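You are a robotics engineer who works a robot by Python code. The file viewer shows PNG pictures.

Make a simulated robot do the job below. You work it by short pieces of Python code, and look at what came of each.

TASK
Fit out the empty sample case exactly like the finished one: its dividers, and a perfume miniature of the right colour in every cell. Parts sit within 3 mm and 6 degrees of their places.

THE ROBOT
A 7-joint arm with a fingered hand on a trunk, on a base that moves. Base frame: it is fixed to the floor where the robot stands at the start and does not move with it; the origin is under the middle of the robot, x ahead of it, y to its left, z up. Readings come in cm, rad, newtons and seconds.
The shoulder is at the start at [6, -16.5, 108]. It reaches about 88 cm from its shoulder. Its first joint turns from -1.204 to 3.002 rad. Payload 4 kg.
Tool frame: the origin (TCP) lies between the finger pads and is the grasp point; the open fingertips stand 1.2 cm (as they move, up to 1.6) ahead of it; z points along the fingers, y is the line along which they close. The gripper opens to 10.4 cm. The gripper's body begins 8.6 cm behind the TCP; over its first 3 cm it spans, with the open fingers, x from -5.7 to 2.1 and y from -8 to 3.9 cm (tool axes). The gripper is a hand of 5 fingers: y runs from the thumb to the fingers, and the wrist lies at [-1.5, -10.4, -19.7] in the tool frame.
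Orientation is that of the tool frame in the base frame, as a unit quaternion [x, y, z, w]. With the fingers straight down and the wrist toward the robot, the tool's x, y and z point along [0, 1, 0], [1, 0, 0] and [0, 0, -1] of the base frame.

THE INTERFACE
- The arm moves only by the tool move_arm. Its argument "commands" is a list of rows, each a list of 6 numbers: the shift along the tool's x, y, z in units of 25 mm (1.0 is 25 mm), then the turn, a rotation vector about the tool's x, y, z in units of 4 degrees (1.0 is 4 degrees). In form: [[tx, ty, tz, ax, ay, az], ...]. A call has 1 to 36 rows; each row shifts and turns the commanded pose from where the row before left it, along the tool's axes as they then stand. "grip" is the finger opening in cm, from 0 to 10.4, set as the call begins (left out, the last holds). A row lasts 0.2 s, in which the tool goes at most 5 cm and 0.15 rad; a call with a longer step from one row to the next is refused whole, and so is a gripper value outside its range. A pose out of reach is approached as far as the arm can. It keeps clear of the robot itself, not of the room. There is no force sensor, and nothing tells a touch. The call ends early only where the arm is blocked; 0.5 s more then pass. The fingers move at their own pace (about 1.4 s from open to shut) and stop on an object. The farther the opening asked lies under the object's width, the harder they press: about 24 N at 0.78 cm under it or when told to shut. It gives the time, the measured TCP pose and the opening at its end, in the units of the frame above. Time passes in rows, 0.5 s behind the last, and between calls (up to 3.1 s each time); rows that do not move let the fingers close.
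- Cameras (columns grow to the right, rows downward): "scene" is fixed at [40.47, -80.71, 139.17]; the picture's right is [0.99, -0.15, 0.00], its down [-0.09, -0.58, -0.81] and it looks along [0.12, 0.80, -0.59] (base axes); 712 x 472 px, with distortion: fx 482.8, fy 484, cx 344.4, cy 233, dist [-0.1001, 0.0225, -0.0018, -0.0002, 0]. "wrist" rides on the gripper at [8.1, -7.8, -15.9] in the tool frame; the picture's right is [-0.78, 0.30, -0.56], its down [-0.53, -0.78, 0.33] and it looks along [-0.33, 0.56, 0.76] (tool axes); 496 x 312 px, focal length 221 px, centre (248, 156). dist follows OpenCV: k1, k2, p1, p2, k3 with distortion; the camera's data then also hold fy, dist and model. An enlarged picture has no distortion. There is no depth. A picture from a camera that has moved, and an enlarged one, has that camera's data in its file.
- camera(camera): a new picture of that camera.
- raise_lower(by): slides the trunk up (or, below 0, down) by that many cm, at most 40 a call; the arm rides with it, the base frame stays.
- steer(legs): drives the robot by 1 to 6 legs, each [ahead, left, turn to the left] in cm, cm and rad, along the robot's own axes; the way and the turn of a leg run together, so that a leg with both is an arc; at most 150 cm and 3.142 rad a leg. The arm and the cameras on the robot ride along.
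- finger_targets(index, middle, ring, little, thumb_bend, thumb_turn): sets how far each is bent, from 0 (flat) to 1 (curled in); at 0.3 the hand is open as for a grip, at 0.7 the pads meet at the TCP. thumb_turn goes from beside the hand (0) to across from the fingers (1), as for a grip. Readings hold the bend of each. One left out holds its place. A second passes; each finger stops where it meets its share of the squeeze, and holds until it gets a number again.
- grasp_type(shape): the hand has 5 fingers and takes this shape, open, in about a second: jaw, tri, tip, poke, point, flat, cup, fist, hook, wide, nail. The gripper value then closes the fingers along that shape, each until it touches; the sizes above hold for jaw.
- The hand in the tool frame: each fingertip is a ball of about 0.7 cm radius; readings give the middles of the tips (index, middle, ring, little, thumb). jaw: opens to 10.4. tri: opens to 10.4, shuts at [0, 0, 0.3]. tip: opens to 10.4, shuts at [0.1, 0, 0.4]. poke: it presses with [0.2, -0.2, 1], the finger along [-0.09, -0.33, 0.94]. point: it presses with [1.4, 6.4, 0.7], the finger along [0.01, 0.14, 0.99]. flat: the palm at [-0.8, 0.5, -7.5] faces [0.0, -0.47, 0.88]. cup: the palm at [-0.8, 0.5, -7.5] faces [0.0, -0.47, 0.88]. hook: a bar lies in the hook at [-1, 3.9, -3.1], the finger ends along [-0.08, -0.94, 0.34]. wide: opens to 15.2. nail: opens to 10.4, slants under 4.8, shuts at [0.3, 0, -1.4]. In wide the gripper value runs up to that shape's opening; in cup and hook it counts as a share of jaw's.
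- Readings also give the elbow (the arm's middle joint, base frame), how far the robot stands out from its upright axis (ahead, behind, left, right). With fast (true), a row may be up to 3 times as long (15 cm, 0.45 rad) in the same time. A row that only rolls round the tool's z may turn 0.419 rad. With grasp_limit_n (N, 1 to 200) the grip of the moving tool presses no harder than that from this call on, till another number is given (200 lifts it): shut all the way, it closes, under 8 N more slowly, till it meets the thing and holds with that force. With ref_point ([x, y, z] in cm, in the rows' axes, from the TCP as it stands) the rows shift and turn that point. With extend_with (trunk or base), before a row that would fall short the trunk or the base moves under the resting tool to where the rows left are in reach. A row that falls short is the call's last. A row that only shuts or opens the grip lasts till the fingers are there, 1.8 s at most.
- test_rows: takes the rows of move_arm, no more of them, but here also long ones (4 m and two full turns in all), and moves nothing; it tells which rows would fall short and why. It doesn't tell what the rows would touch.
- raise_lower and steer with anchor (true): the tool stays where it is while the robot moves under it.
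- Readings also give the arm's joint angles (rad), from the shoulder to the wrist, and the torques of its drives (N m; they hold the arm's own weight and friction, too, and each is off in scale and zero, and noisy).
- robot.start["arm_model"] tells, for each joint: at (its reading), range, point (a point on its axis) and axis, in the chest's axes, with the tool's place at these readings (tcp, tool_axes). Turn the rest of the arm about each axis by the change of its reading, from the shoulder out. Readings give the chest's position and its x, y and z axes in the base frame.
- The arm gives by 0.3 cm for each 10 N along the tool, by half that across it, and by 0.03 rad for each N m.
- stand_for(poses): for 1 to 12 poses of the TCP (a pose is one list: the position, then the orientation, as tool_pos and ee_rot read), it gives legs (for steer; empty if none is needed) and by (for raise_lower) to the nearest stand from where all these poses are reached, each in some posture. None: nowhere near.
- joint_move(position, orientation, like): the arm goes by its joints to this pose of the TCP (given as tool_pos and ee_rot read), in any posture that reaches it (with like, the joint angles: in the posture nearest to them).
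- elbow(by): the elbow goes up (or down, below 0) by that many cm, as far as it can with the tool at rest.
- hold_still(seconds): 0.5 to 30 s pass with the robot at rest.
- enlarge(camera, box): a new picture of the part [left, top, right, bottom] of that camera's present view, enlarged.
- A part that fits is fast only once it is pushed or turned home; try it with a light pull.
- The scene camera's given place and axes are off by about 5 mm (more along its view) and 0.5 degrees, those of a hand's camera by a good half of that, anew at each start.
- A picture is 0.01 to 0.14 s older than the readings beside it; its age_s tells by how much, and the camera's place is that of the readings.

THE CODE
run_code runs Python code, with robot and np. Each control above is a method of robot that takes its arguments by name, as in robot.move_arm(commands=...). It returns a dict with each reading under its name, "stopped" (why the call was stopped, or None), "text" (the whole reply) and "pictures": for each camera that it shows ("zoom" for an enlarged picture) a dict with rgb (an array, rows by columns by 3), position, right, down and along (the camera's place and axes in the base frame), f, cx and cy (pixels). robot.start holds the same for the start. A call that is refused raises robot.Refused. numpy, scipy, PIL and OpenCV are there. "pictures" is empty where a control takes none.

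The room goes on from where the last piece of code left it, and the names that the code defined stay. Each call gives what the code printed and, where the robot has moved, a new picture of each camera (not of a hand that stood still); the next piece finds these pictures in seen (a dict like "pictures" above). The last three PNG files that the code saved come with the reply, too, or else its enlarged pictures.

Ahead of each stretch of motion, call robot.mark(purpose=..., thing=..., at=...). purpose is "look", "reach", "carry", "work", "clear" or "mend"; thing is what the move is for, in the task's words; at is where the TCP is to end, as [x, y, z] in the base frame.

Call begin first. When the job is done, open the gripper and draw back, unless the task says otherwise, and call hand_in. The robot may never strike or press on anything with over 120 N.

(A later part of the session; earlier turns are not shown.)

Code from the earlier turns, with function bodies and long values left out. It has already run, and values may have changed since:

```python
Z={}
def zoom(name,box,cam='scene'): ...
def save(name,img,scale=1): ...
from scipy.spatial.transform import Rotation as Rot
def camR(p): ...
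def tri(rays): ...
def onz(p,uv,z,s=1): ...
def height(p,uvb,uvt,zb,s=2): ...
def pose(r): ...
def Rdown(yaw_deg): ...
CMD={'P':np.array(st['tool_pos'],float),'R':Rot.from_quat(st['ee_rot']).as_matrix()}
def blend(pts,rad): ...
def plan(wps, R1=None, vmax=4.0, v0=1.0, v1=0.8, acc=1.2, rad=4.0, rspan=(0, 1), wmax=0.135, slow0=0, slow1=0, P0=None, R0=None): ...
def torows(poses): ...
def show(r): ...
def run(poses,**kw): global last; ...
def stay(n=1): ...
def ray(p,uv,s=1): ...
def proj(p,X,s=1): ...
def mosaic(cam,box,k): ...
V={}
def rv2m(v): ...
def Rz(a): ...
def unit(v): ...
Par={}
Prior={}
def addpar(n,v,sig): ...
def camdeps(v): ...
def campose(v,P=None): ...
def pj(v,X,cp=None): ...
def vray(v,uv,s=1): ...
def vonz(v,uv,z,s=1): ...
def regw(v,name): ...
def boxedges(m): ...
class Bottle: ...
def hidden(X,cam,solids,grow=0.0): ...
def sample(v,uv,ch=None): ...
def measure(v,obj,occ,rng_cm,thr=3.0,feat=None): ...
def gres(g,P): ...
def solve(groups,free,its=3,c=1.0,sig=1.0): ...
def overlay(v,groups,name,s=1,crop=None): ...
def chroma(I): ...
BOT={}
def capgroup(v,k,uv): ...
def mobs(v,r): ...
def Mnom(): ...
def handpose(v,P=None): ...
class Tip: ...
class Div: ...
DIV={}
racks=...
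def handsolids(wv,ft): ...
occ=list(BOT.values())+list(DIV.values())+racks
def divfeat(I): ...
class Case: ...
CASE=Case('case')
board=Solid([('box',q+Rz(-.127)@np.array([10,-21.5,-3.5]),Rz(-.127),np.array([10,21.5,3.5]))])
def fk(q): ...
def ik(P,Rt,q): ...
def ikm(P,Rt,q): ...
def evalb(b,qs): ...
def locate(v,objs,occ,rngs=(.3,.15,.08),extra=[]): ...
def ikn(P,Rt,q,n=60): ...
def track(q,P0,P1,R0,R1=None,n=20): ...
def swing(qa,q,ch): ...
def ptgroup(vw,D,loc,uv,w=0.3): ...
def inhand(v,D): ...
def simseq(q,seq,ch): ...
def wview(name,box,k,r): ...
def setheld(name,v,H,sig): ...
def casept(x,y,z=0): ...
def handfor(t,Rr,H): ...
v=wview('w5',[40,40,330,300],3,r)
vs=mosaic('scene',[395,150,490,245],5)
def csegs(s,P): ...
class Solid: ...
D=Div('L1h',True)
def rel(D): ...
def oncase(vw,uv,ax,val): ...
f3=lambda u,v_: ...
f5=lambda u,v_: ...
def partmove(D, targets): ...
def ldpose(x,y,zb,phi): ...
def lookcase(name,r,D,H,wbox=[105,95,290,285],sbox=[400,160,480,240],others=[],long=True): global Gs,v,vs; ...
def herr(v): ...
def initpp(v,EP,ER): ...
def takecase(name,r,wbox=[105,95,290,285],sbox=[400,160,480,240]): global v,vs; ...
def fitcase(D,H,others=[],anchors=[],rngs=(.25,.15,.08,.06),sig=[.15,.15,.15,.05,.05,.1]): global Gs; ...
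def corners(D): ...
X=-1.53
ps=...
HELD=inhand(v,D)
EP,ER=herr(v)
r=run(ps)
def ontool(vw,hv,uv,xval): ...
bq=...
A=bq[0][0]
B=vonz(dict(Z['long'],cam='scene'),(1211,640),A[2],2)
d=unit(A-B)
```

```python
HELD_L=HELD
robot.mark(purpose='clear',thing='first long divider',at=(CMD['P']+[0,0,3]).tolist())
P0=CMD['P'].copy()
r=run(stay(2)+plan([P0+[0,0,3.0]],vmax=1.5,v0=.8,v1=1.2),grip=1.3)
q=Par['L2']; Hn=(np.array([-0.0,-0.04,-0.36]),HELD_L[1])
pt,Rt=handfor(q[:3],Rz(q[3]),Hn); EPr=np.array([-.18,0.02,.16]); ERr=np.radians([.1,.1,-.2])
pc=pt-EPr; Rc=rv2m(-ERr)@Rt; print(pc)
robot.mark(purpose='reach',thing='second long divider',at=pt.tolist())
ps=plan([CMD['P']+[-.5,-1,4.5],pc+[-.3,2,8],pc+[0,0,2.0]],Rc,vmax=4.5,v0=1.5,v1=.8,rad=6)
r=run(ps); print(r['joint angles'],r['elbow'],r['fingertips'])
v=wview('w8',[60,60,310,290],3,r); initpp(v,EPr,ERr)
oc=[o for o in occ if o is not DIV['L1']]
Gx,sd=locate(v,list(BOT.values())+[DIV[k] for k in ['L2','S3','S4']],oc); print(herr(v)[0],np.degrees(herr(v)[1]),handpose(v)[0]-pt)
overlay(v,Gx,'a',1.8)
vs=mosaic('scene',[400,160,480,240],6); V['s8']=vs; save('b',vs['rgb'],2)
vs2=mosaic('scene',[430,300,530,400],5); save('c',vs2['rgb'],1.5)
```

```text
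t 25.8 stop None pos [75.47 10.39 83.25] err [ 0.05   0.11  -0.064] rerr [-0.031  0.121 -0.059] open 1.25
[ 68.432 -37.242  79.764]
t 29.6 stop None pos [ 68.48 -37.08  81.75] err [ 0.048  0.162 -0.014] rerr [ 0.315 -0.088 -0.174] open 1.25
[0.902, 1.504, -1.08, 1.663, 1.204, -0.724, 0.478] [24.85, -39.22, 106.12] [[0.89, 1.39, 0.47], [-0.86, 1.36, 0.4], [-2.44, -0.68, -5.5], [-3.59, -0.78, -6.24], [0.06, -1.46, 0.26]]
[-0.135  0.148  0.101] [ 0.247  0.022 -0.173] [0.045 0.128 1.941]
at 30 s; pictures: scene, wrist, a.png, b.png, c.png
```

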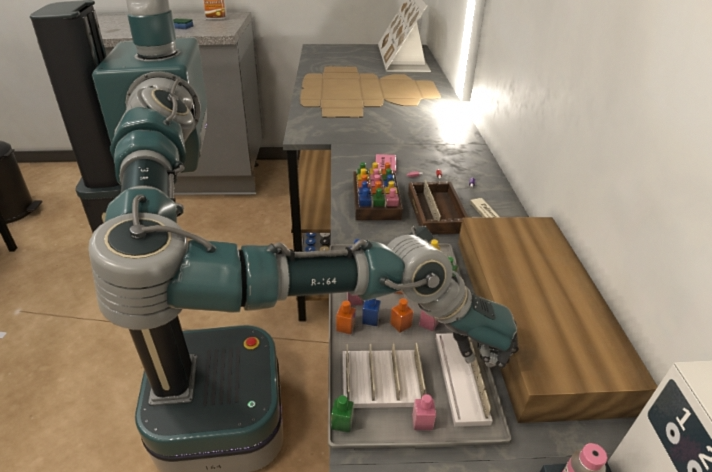

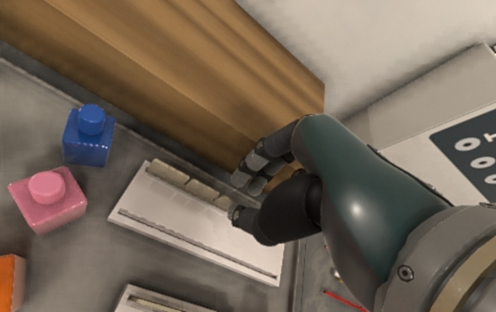

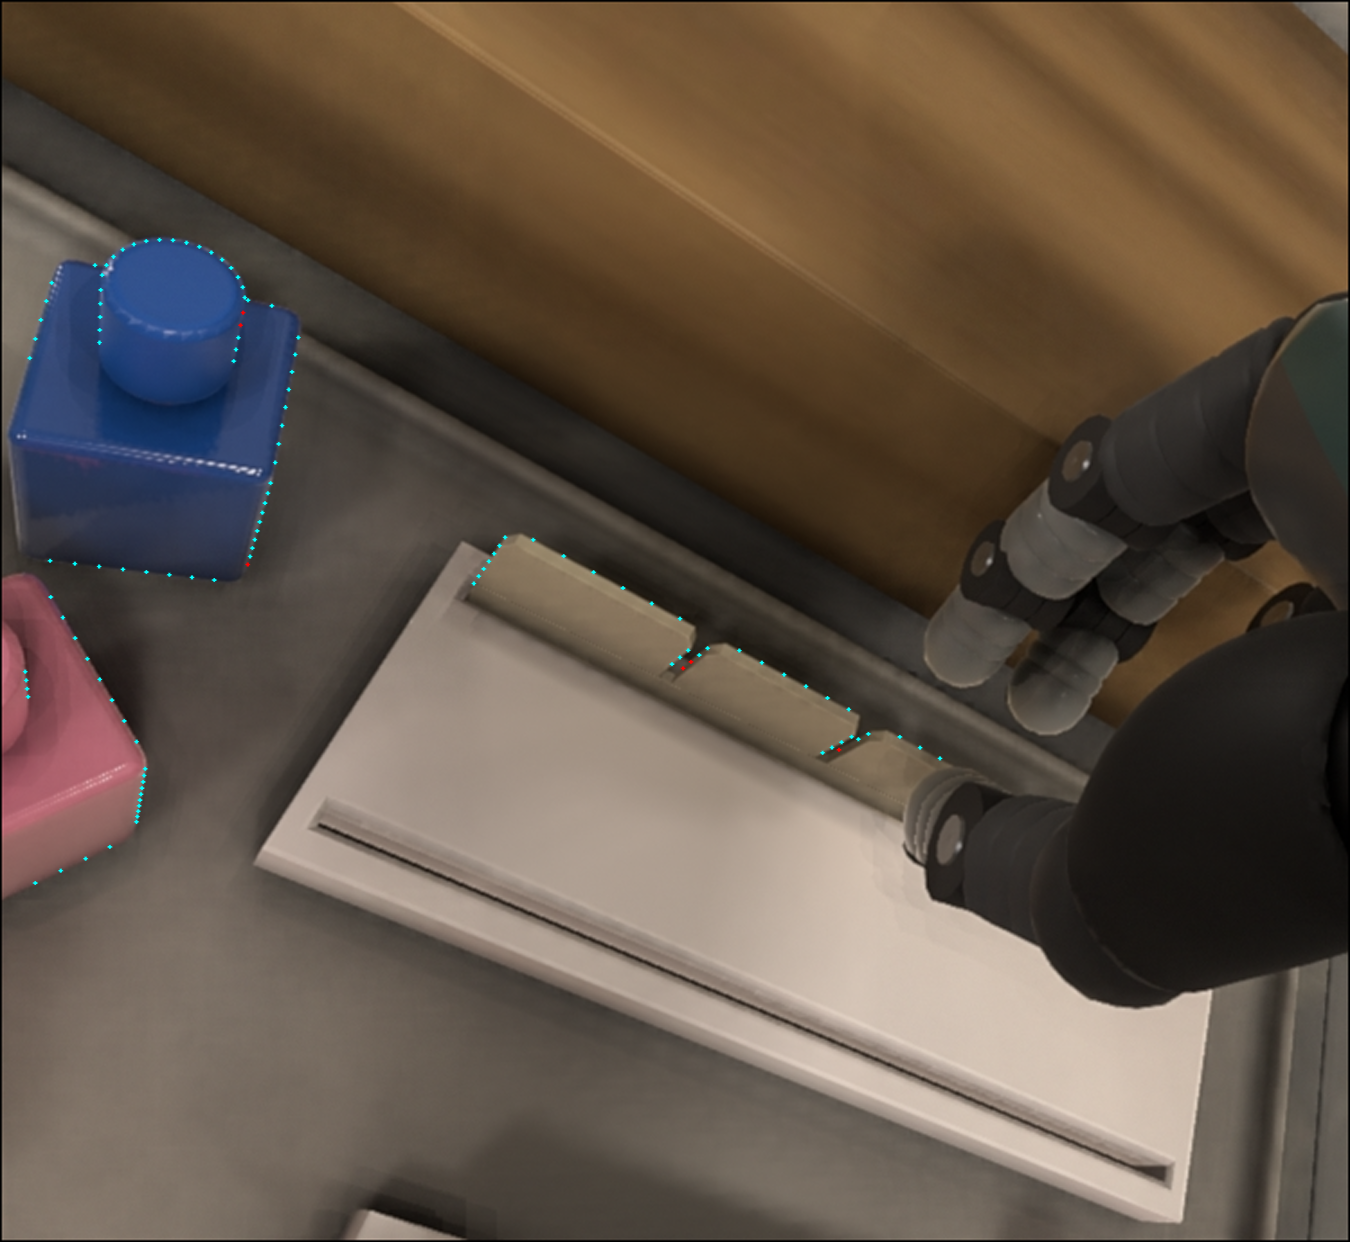

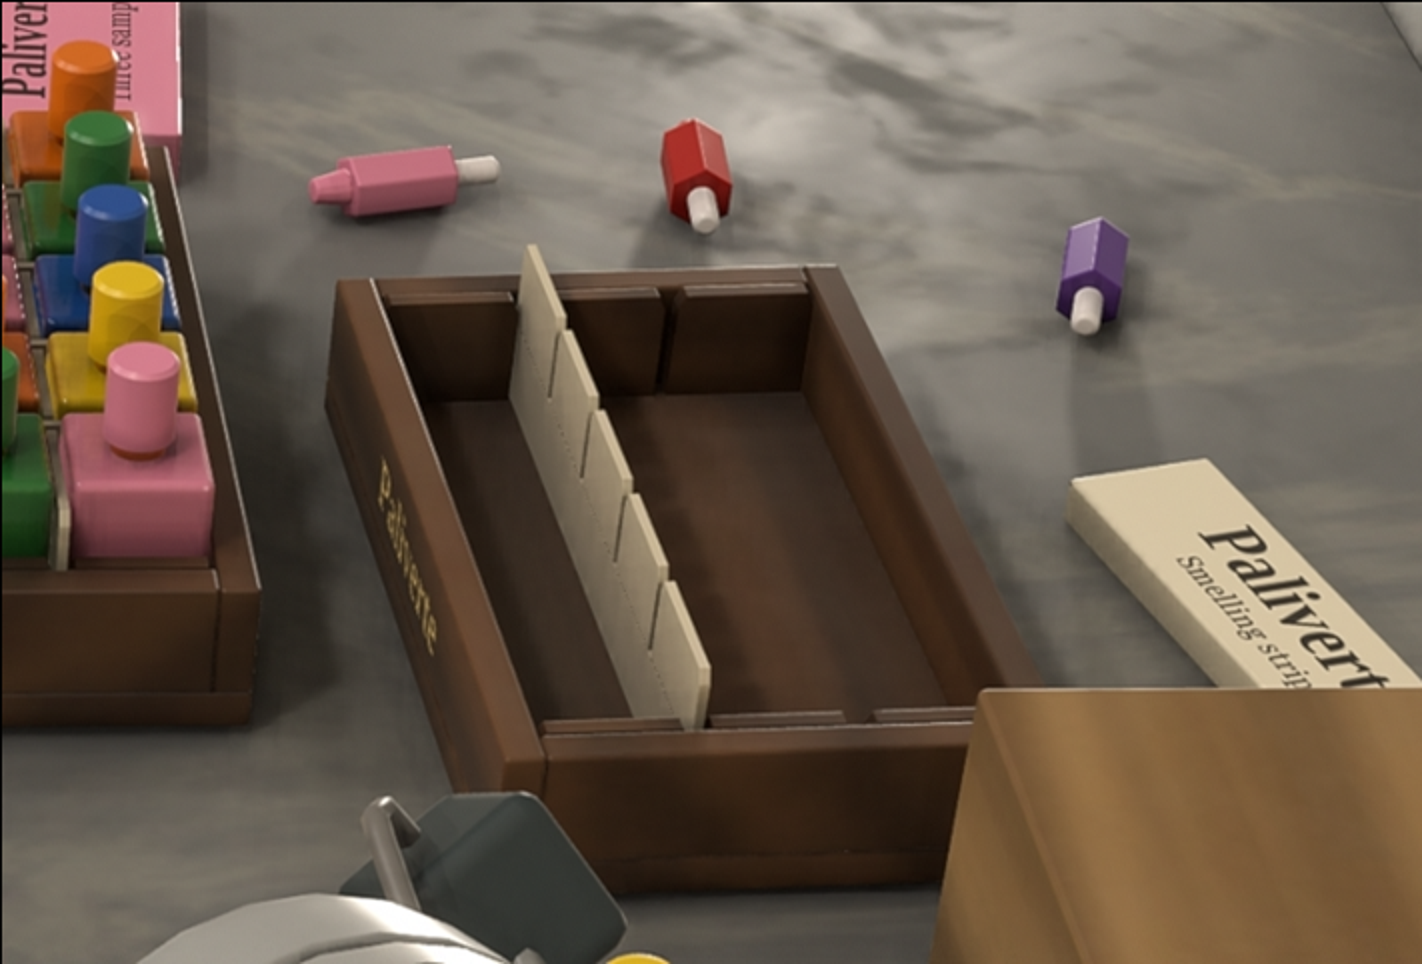

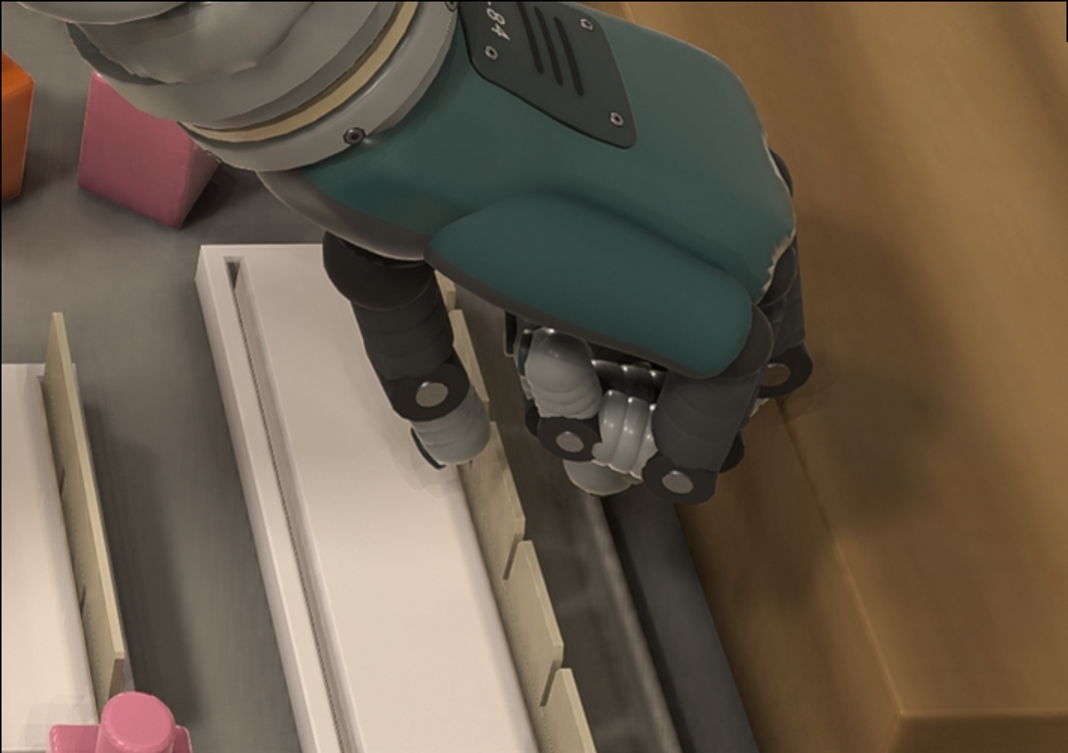

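```python
pp_=ontool(vs2,v,(776/1.5,374/1.5),-1.75); p,Rh=handpose(v); wp=p+Rh@pp_; print(pp_,wp,'gap to block',np.cross(d,wp-B)[2])
def seatfit(vs,objs,extra=[]):
    Prior['case']=(Par['case'].copy(),np.array([.1,.1,.003,.01]))
    for rng in(.2,.1,.06):
        Gs=[g for o in [CASE]+objs for g in [measure(vs,o,[CASE,board]+objs+extra,rng,thr=1.5 if o is CASE else 2)] if g]
        sd=solve(Gs,['case']+[o.name for o in objs],c=max(.7,rng*10))
    print('case',Par['case'])
    for o in objs: print(o.name,rel(o),sd[o.name][:3])
    return Gs
addpar('La',[*casept(-1.54,0,1.25),Par['case'][3],0,0],[.05,.03,.3,.01,.02,.03]); LA=Div('La',True)
Gs=seatfit(vs,[LA]); corners(LA); overlay(vs,Gs,'a',2)
```

```text
[-1.75   4.302 -3.21 ] [ 72.013 -39.508  85.364] gap to block 0.9606810730912745
case [76.621  9.866 79.517 -0.081]
La (array([-1.504, -0.01 ,  1.268]), array([-0.21 ,  0.778,  0.014])) [0.015 0.029 0.03 ]
corner [-1.549 -8.011 -2.237]
corner [-1.554  7.964 -2.296]
at 30 s; pictures: a.png
```

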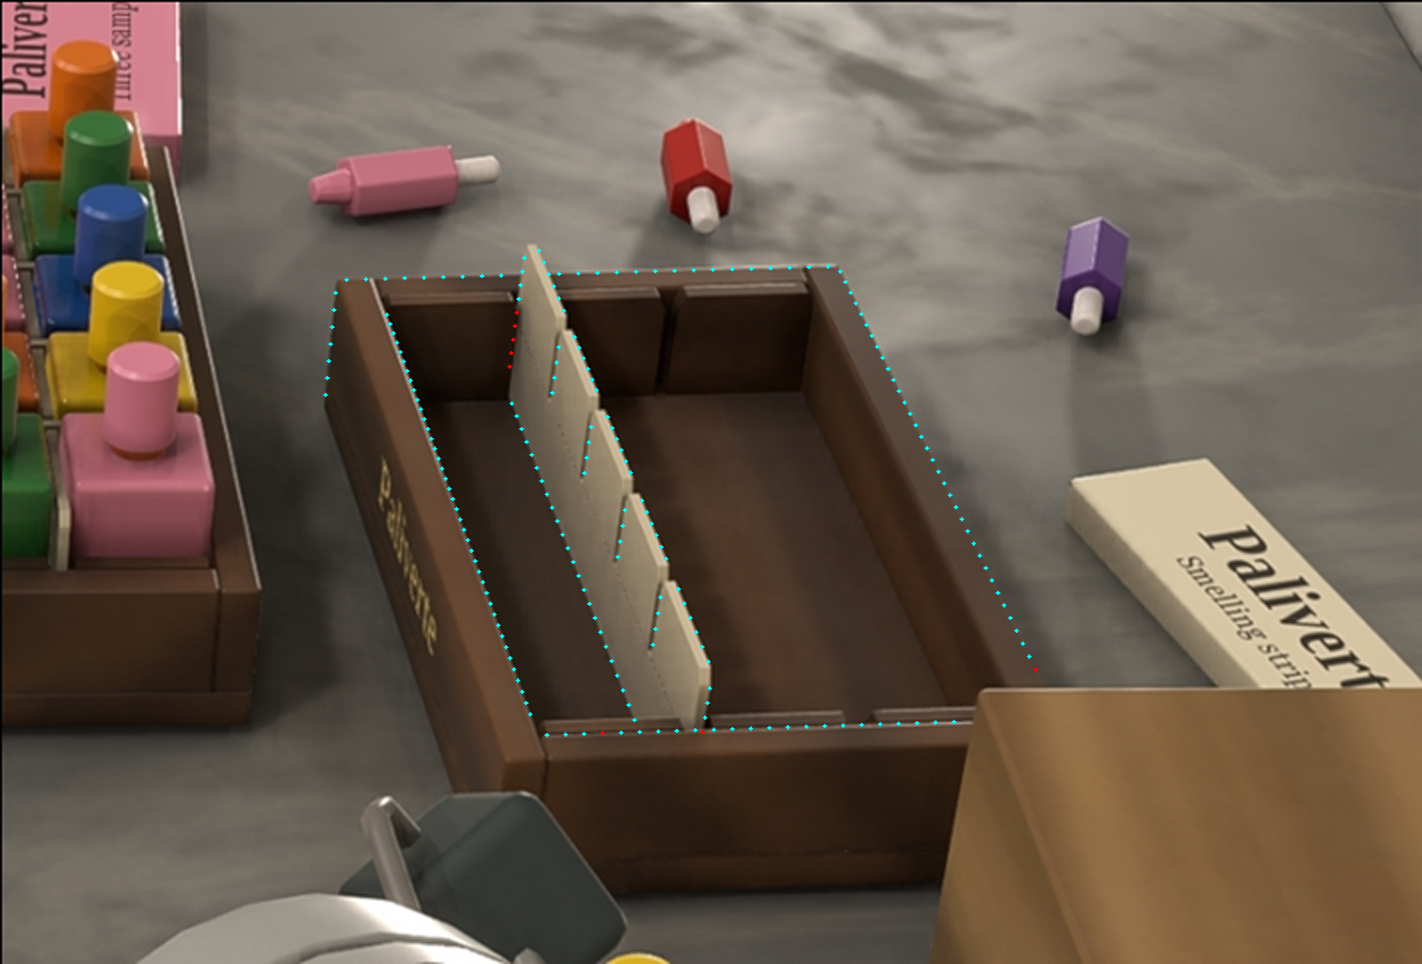

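```python
EPr,ERr=herr(v); pc=pt-EPr+[-.05,0,0]; Rc=rv2m(-ERr)@Rt
r=run(plan([pc],Rc,vmax=.8,v0=.6,v1=.5),grip=0.9)
r=run(stay(1),grip=0); print(r['fingertips'])
EP,ER=herr(V['w5'])
pt,Rt=handfor(casept(1.55,-.1,3.55+0.9),Rz(Par['case'][3]),Hn); pc=pt-EP; Rc=rv2m(-ER)@Rt
robot.mark(purpose='carry',thing='second long divider',at=(pt-[0,0,3.2]).tolist())
P0=CMD['P'].copy()
ps=plan([P0+[0,0,9.5],pc+[-.8,-2,5.5],pc],Rc,vmax=4.5,v0=.7,slow0=1.0,v1=.6,rad=[3,5],rspan=(.15,.9))
r=run(ps); print(r['joint angles'],r['elbow'],r['fingertips'])
addpar('L2h',[0]*6,[1]*6); D=Div('L2h',True)
takecase('w9',r,wbox=[70,90,290,290]); fitcase(D,Hn,others=[],anchors=[LA],rngs=(.4,.25,.15,.08,.06)); corners(D)
```

```text
t 30.7 stop None pos [ 68.32 -37.32  79.96] err [-0.016  0.05   0.137] rerr [-0.025 -0.13  -0.09 ] open 0.75
t 32.0 stop None pos [ 68.31 -37.31  79.98] err [-0.026  0.06   0.157] rerr [-0.025 -0.13  -0.09 ] open 0.0
[[0.76, 0.55, 0.38], [-0.88, 0.63, 0.38], [-2.51, -0.62, -6.09], [-3.6, -0.82, -6.69], [-0.15, -0.69, 0.24]]
t 36.0 stop None pos [78.53  9.94 83.44] err [ 0.048  0.116 -0.011] rerr [ 0.107  0.337 -0.045] open 0.0
[1.222, 0.431, -1.262, 1.632, 0.592, -1.484, 1.208] [50.96, -17.73, 97.79] [[0.76, 0.55, 0.38], [-0.85, 0.62, 0.46], [-2.52, -0.51, -6.54], [-3.67, -0.42, -7.05], [-0.02, -0.64, 0.28]]
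case [76.623  9.869 79.517 -0.08 ] herr [-0.139 -0.286  0.191] [ 0.082 -0.032 -0.094]
rel (array([ 1.797, -0.038,  4.323]), array([1.888, 2.556, 0.548])) sd [0.014 0.015 0.026 0.002 0.004 0.003] inhand [ 0.157  0.065 -0.193] [1.934 2.45  0.442]
La (array([-1.504,  0.003,  1.252]), array([-0.065,  0.628, -0.001]))
corner [ 1.709 -7.905  0.529]
corner [1.568 8.06  1.059]
at 36 s; pictures: scene, wrist, a.png, b.png
```

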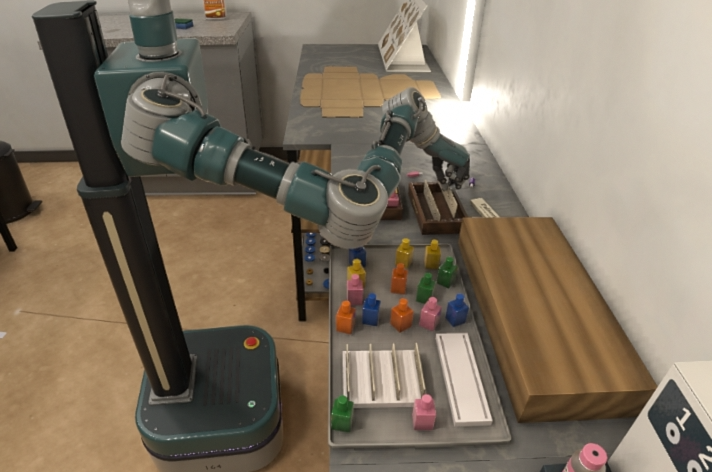

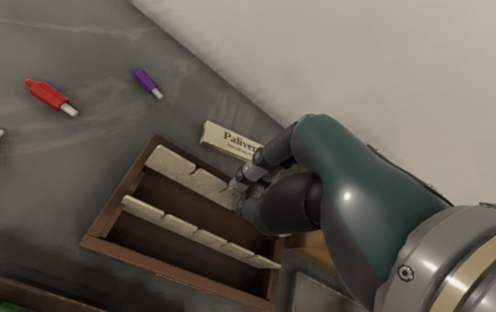

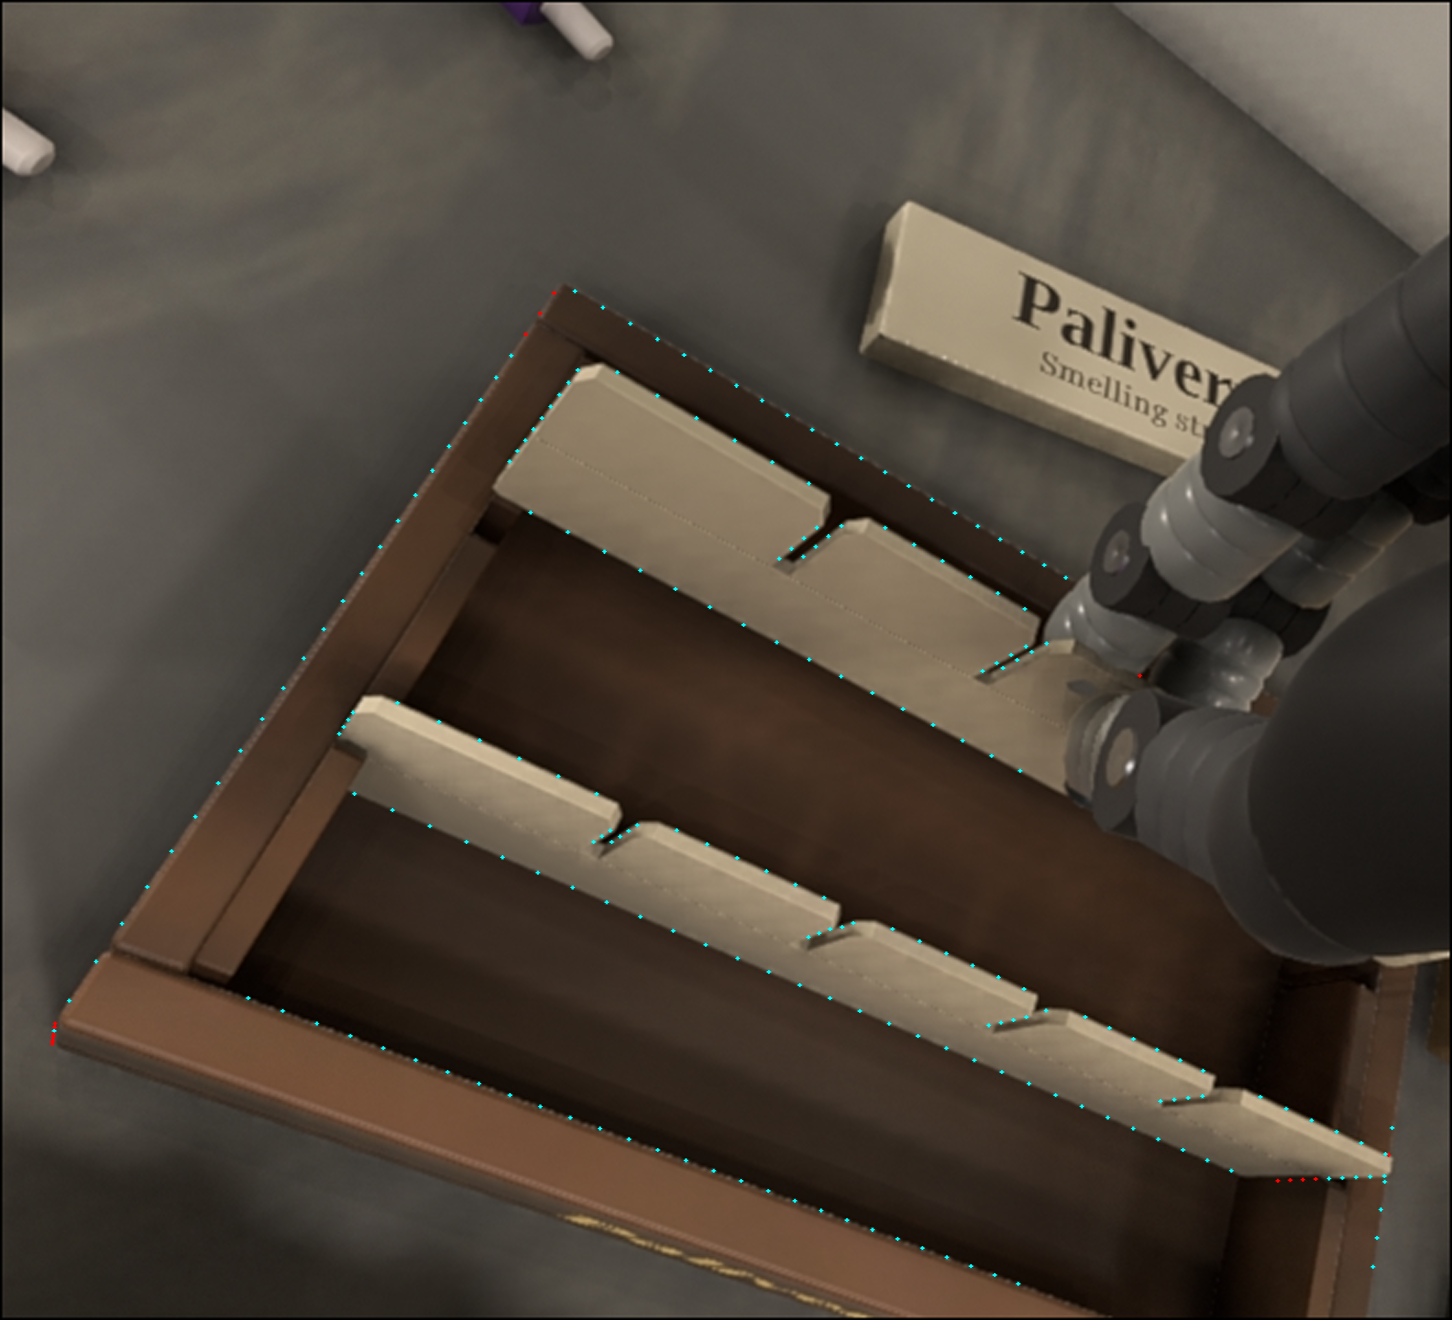

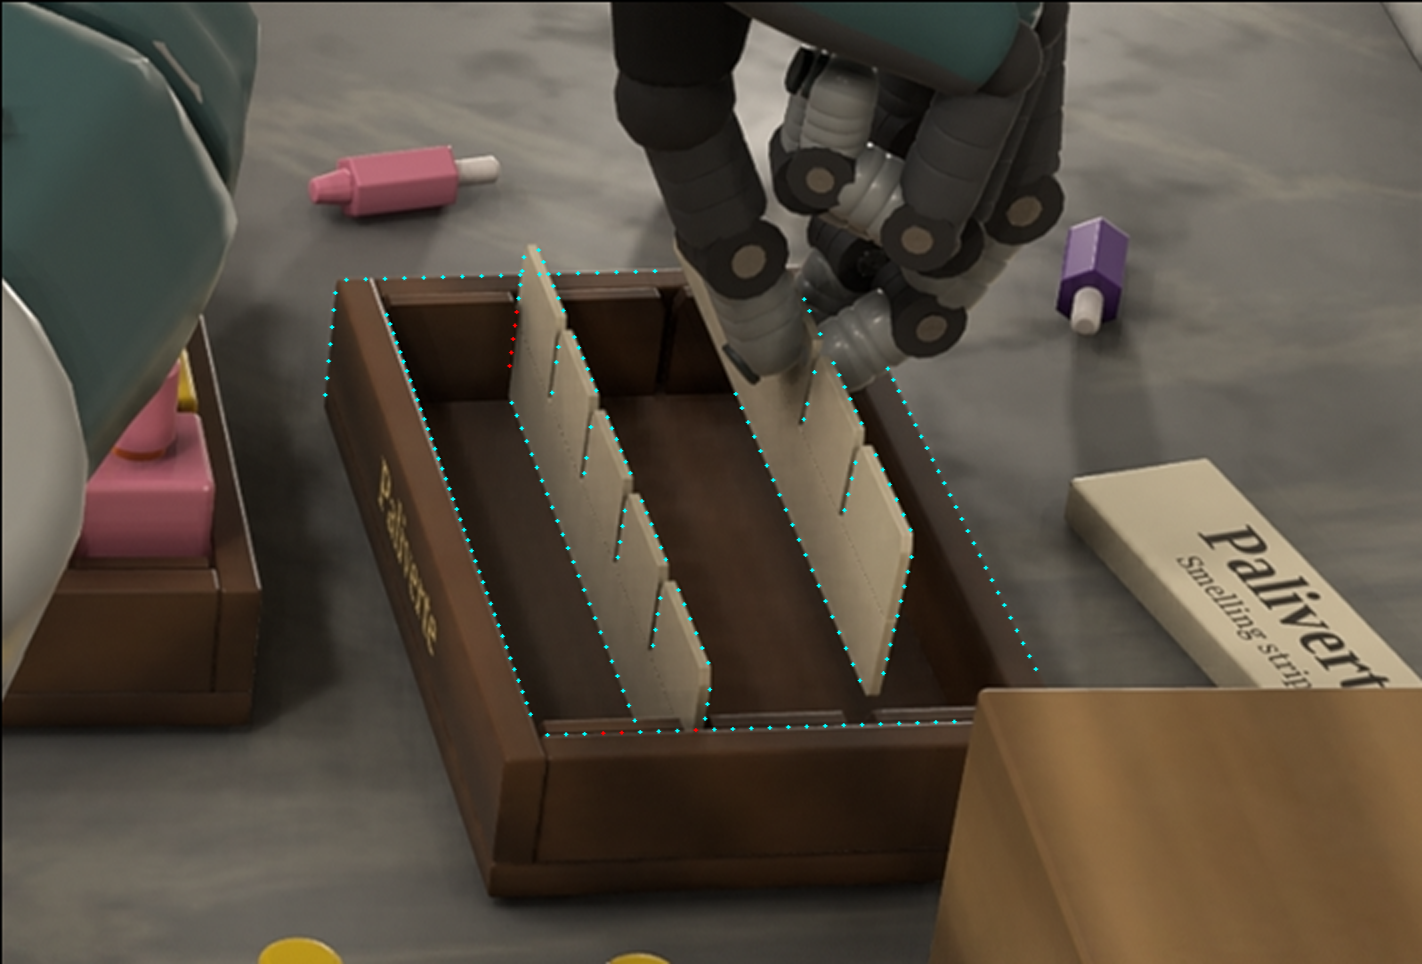

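```python
X=1.56
HELD=inhand(v,D); EP,ER=herr(v)
seqd=[(.15,.62,2.6),(.18,.38,3.2),(.17,.12,3.4),(.10,-.05,3.4),(0,-.08,3.4),(-.08,-.1,3.4),(-.085,-.28,2.3),(-.09,-.5,1.0),(-.08,-.75,0),(-.04,-1.2,0),(-.01,-1.7,0),(0,-2.1,0),(0,-2.35,0)]
ps=partmove(D,[ldpose(X,*a) for a in seqd])
r=run(ps); print(r['fingertips'])
takecase('w10',r,wbox=[70,90,290,290]); fitcase(D,HELD,anchors=[LA]); corners(D)
```

```text
t 39.5 stop None pos [78.15  9.9  80.41] err [-0.116  0.034  0.099] rerr [0.033 0.173 0.098] open 0.0
[[0.76, 0.55, 0.38], [-0.85, 0.62, 0.46], [-2.52, -0.51, -6.54], [-3.67, -0.42, -7.05], [-0.02, -0.64, 0.28]]
case [76.623  9.864 79.517 -0.08 ] herr [-0.177 -0.255  0.236] [ 0.011  0.002 -0.027]
rel (array([1.539, 0.011, 1.223]), array([-0.277, -0.016, -0.174])) sd [0.026 0.018 0.045 0.004 0.008 0.004] inhand [ 0.144  0.073 -0.19 ] [-0.2   -0.048 -0.236]
La (array([-1.515,  0.004,  1.246]), array([-0.264,  0.487, -0.108]))
corner [ 1.516 -7.993 -2.273]
corner [ 1.564  7.981 -2.351]
at 40 s; pictures: scene, wrist, a.png, b.png
```

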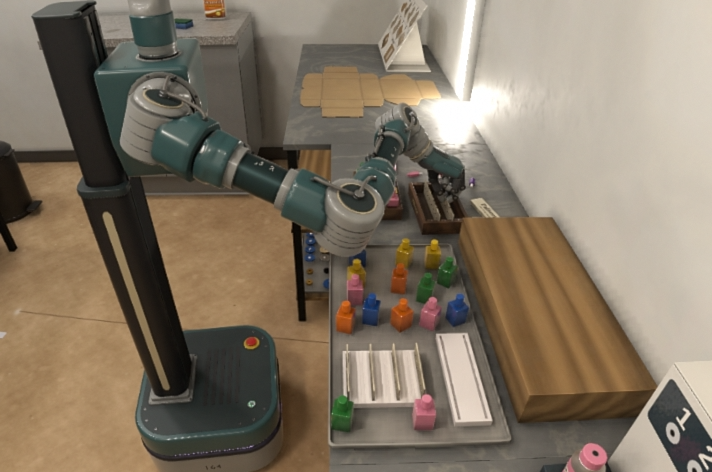

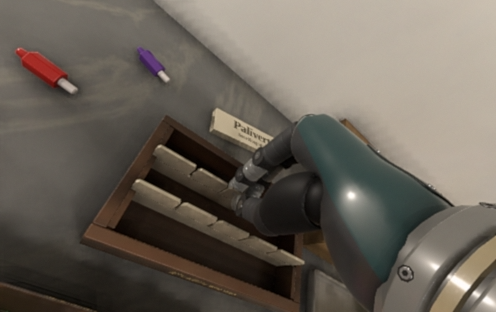

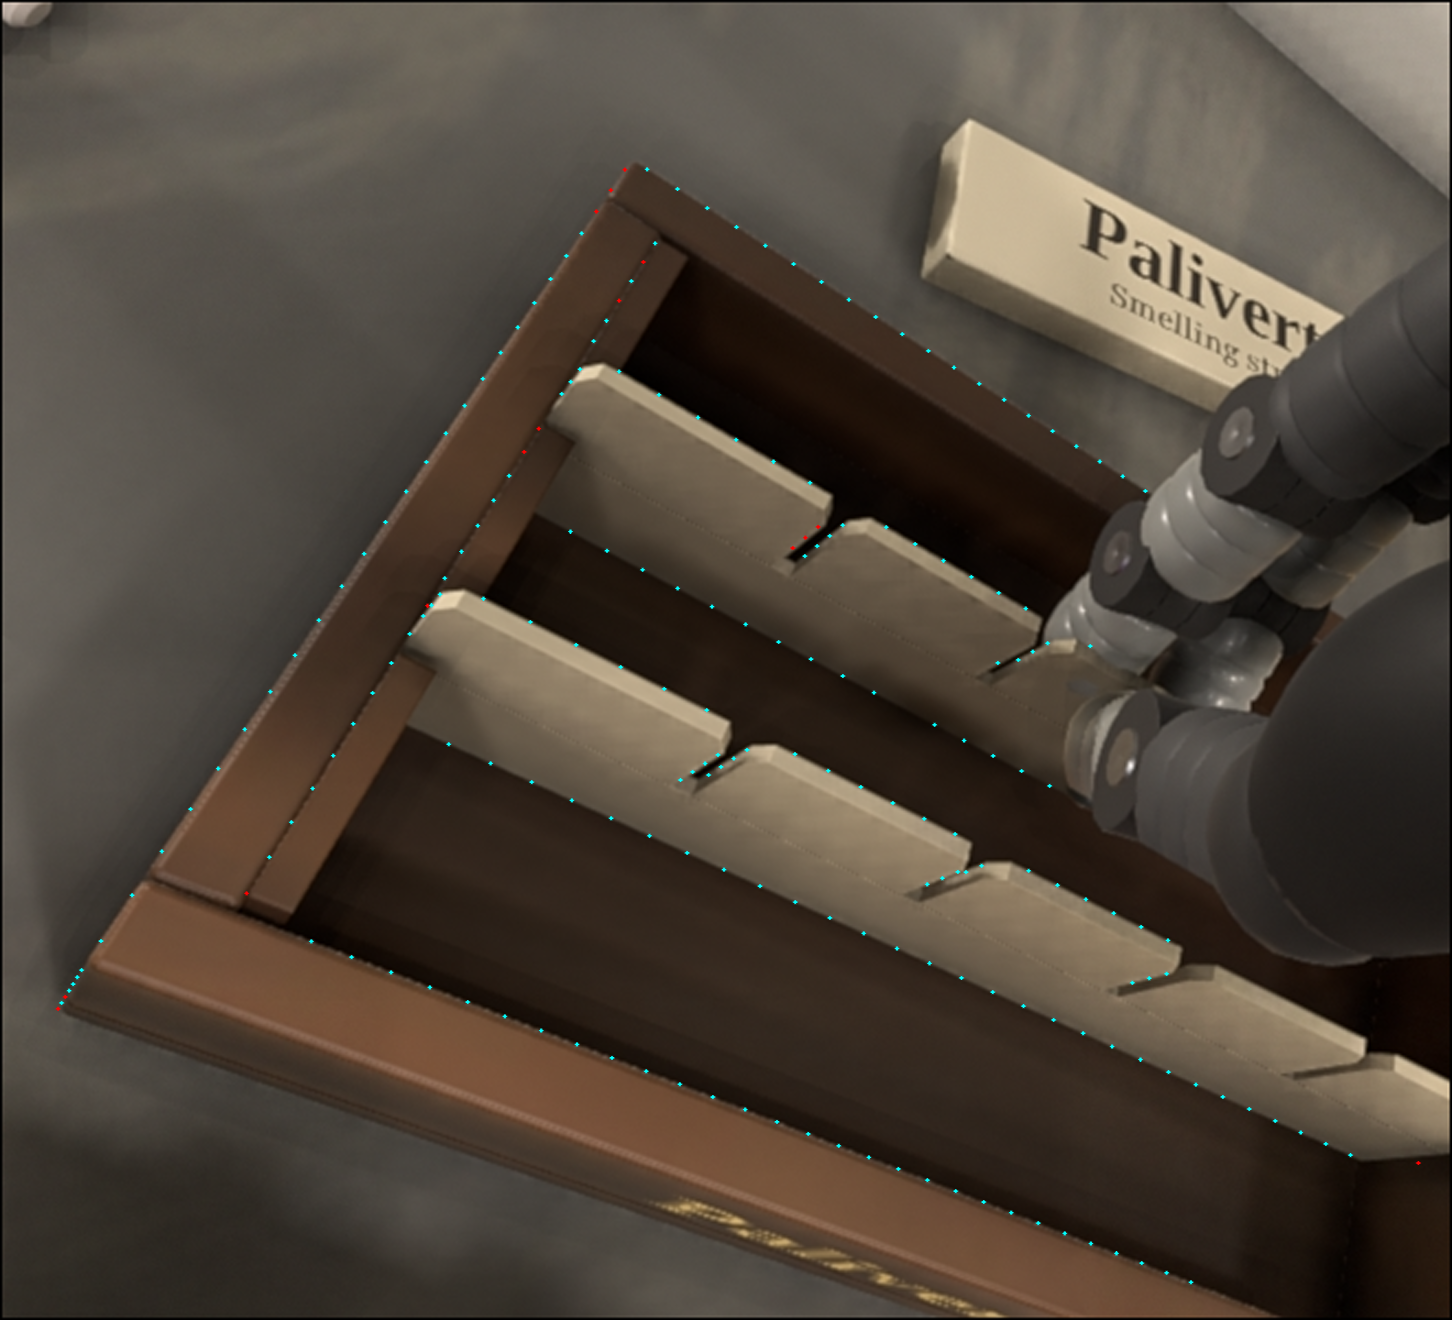

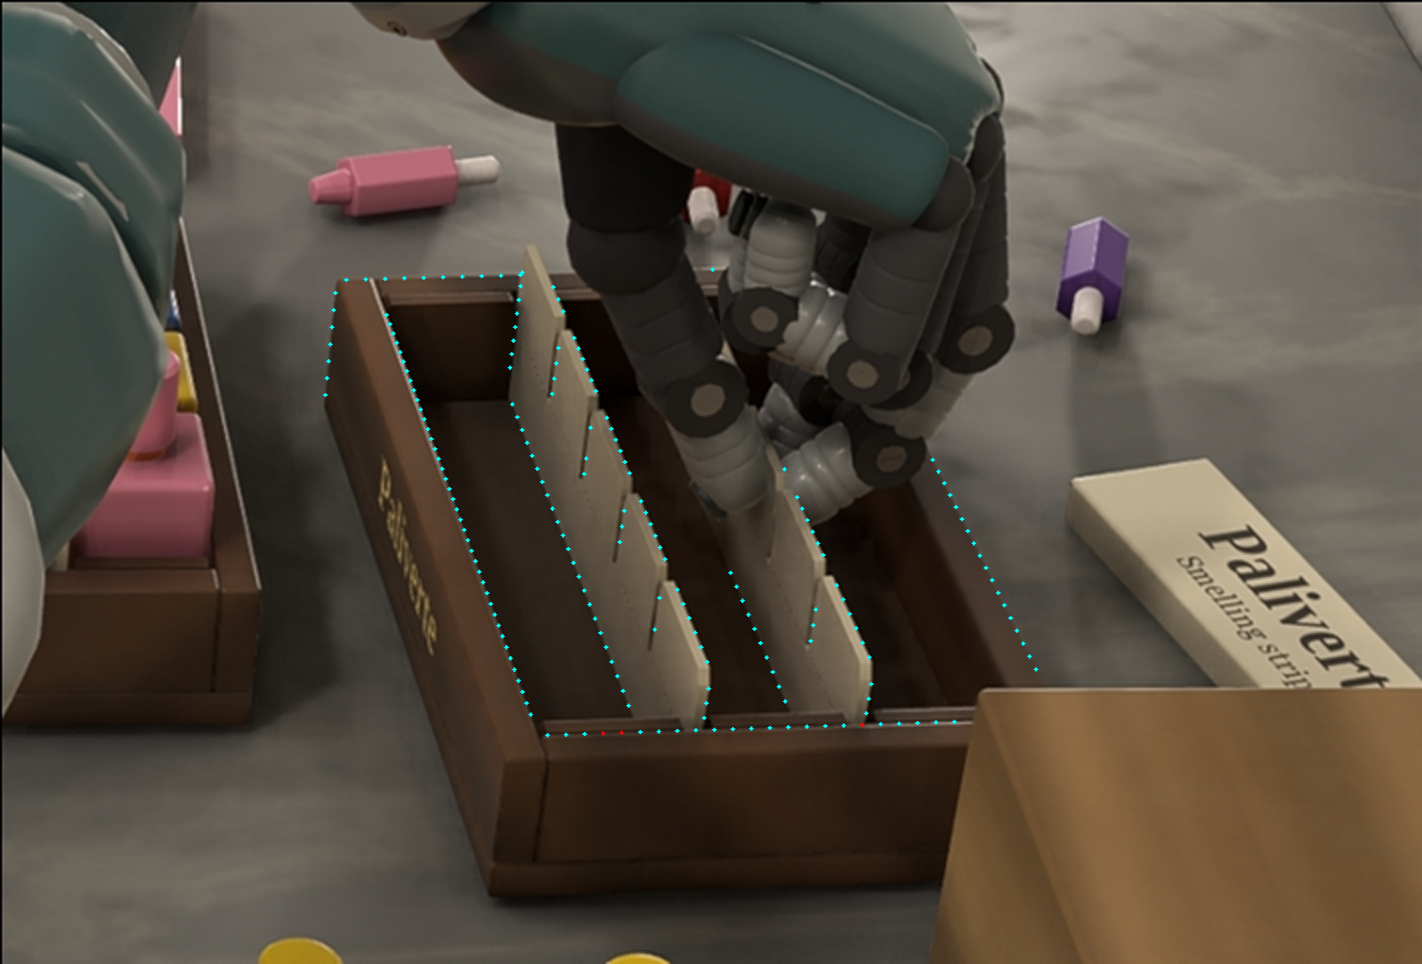

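```python
addpar('Lb',[*casept(1.54,0,1.24),Par['case'][3],0,0],[.05,.03,.1,.01,.01,.03]); LB=Div('Lb',True)
Prior['La']=(np.r_[casept(-1.53,0,1.24),Par['case'][3],0,0],np.array([.05,.03,.1,.01,.01,.03]))
robot.mark(purpose='clear',thing='second long divider',at=(CMD['P']+[0,0,5]).tolist())
P0=CMD['P'].copy()
r=run(stay(1)+plan([P0+[0,0,5.0]],vmax=2,v0=.5,v1=1.2),grip=1.0)
q=Par['S4']; pt=np.array([q[0],q[1],79.92]); Rt=Rdown(np.degrees(q[3]))
EPr=np.array([-.14,.1,.14]); ERr=np.radians([.1,0,-.15])
robot.mark(purpose='reach',thing='first short divider',at=pt.tolist())
r=robot.grasp_type(shape='tip'); print(r['fingertips'])
pc=pt-EPr; Rc=rv2m(-ERr)@Rt
ps=plan([CMD['P']+[-2,-4,2.5],pc+[1,3,7.5],pc+[0,0,2.0]],Rc,vmax=4.5,v0=1.2,v1=.8,rad=6)
r=run(ps,grip=1.0); print(r['joint angles'],r['elbow'],r['fingertips'])
v=wview('w11',[20,60,310,290],3,r); initpp(v,EPr,ERr)
occT=list(BOT.values())+[DIV[k] for k in ['S1','S2','S3','S4']]+racks
Gx,sd=locate(v,list(BOT.values())+[DIV[k] for k in ['S2','S3','S4']],occT); print(herr(v)[0],np.degrees(herr(v)[1]),handpose(v)[0]-pt)
overlay(v,Gx,'a',1.6)
vs2=mosaic('scene',[385,305,475,415],4.3); save('c',vs2['rgb'],2)
```

```text
t 41.7 stop None pos [78.25  9.95 85.03] err [-0.016  0.084 -0.281] rerr [0.033 0.173 0.098] open 0.91
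[[0.01, 5.42, 0.4], [-0.91, -0.47, -4.47], [-2.46, -0.7, -5.56], [-3.76, -0.74, -6.13], [0.01, -5.76, 0.22]]
t 46.2 stop None pos [ 59.57 -36.12  81.63] err [ 0.032  0.057 -0.15 ] rerr [ 0.09  -0.162 -0.03 ] open 1.08
[0.885, 1.745, -1.182, 1.899, 1.283, -0.658, 0.482] [18.69, -39.46, 111.33] [[0.13, 1.15, 0.48], [-0.97, -0.35, -4.67], [-2.46, -0.7, -5.56], [-3.59, -0.81, -6.19], [-0.03, -1.25, 0.29]]
[-0.112 -0.005  0.085] [ 0.083 -0.139 -0.077] [ 0.028 -0.105  1.945]
at 46 s; pictures: scene, wrist, a.png, c.png
```

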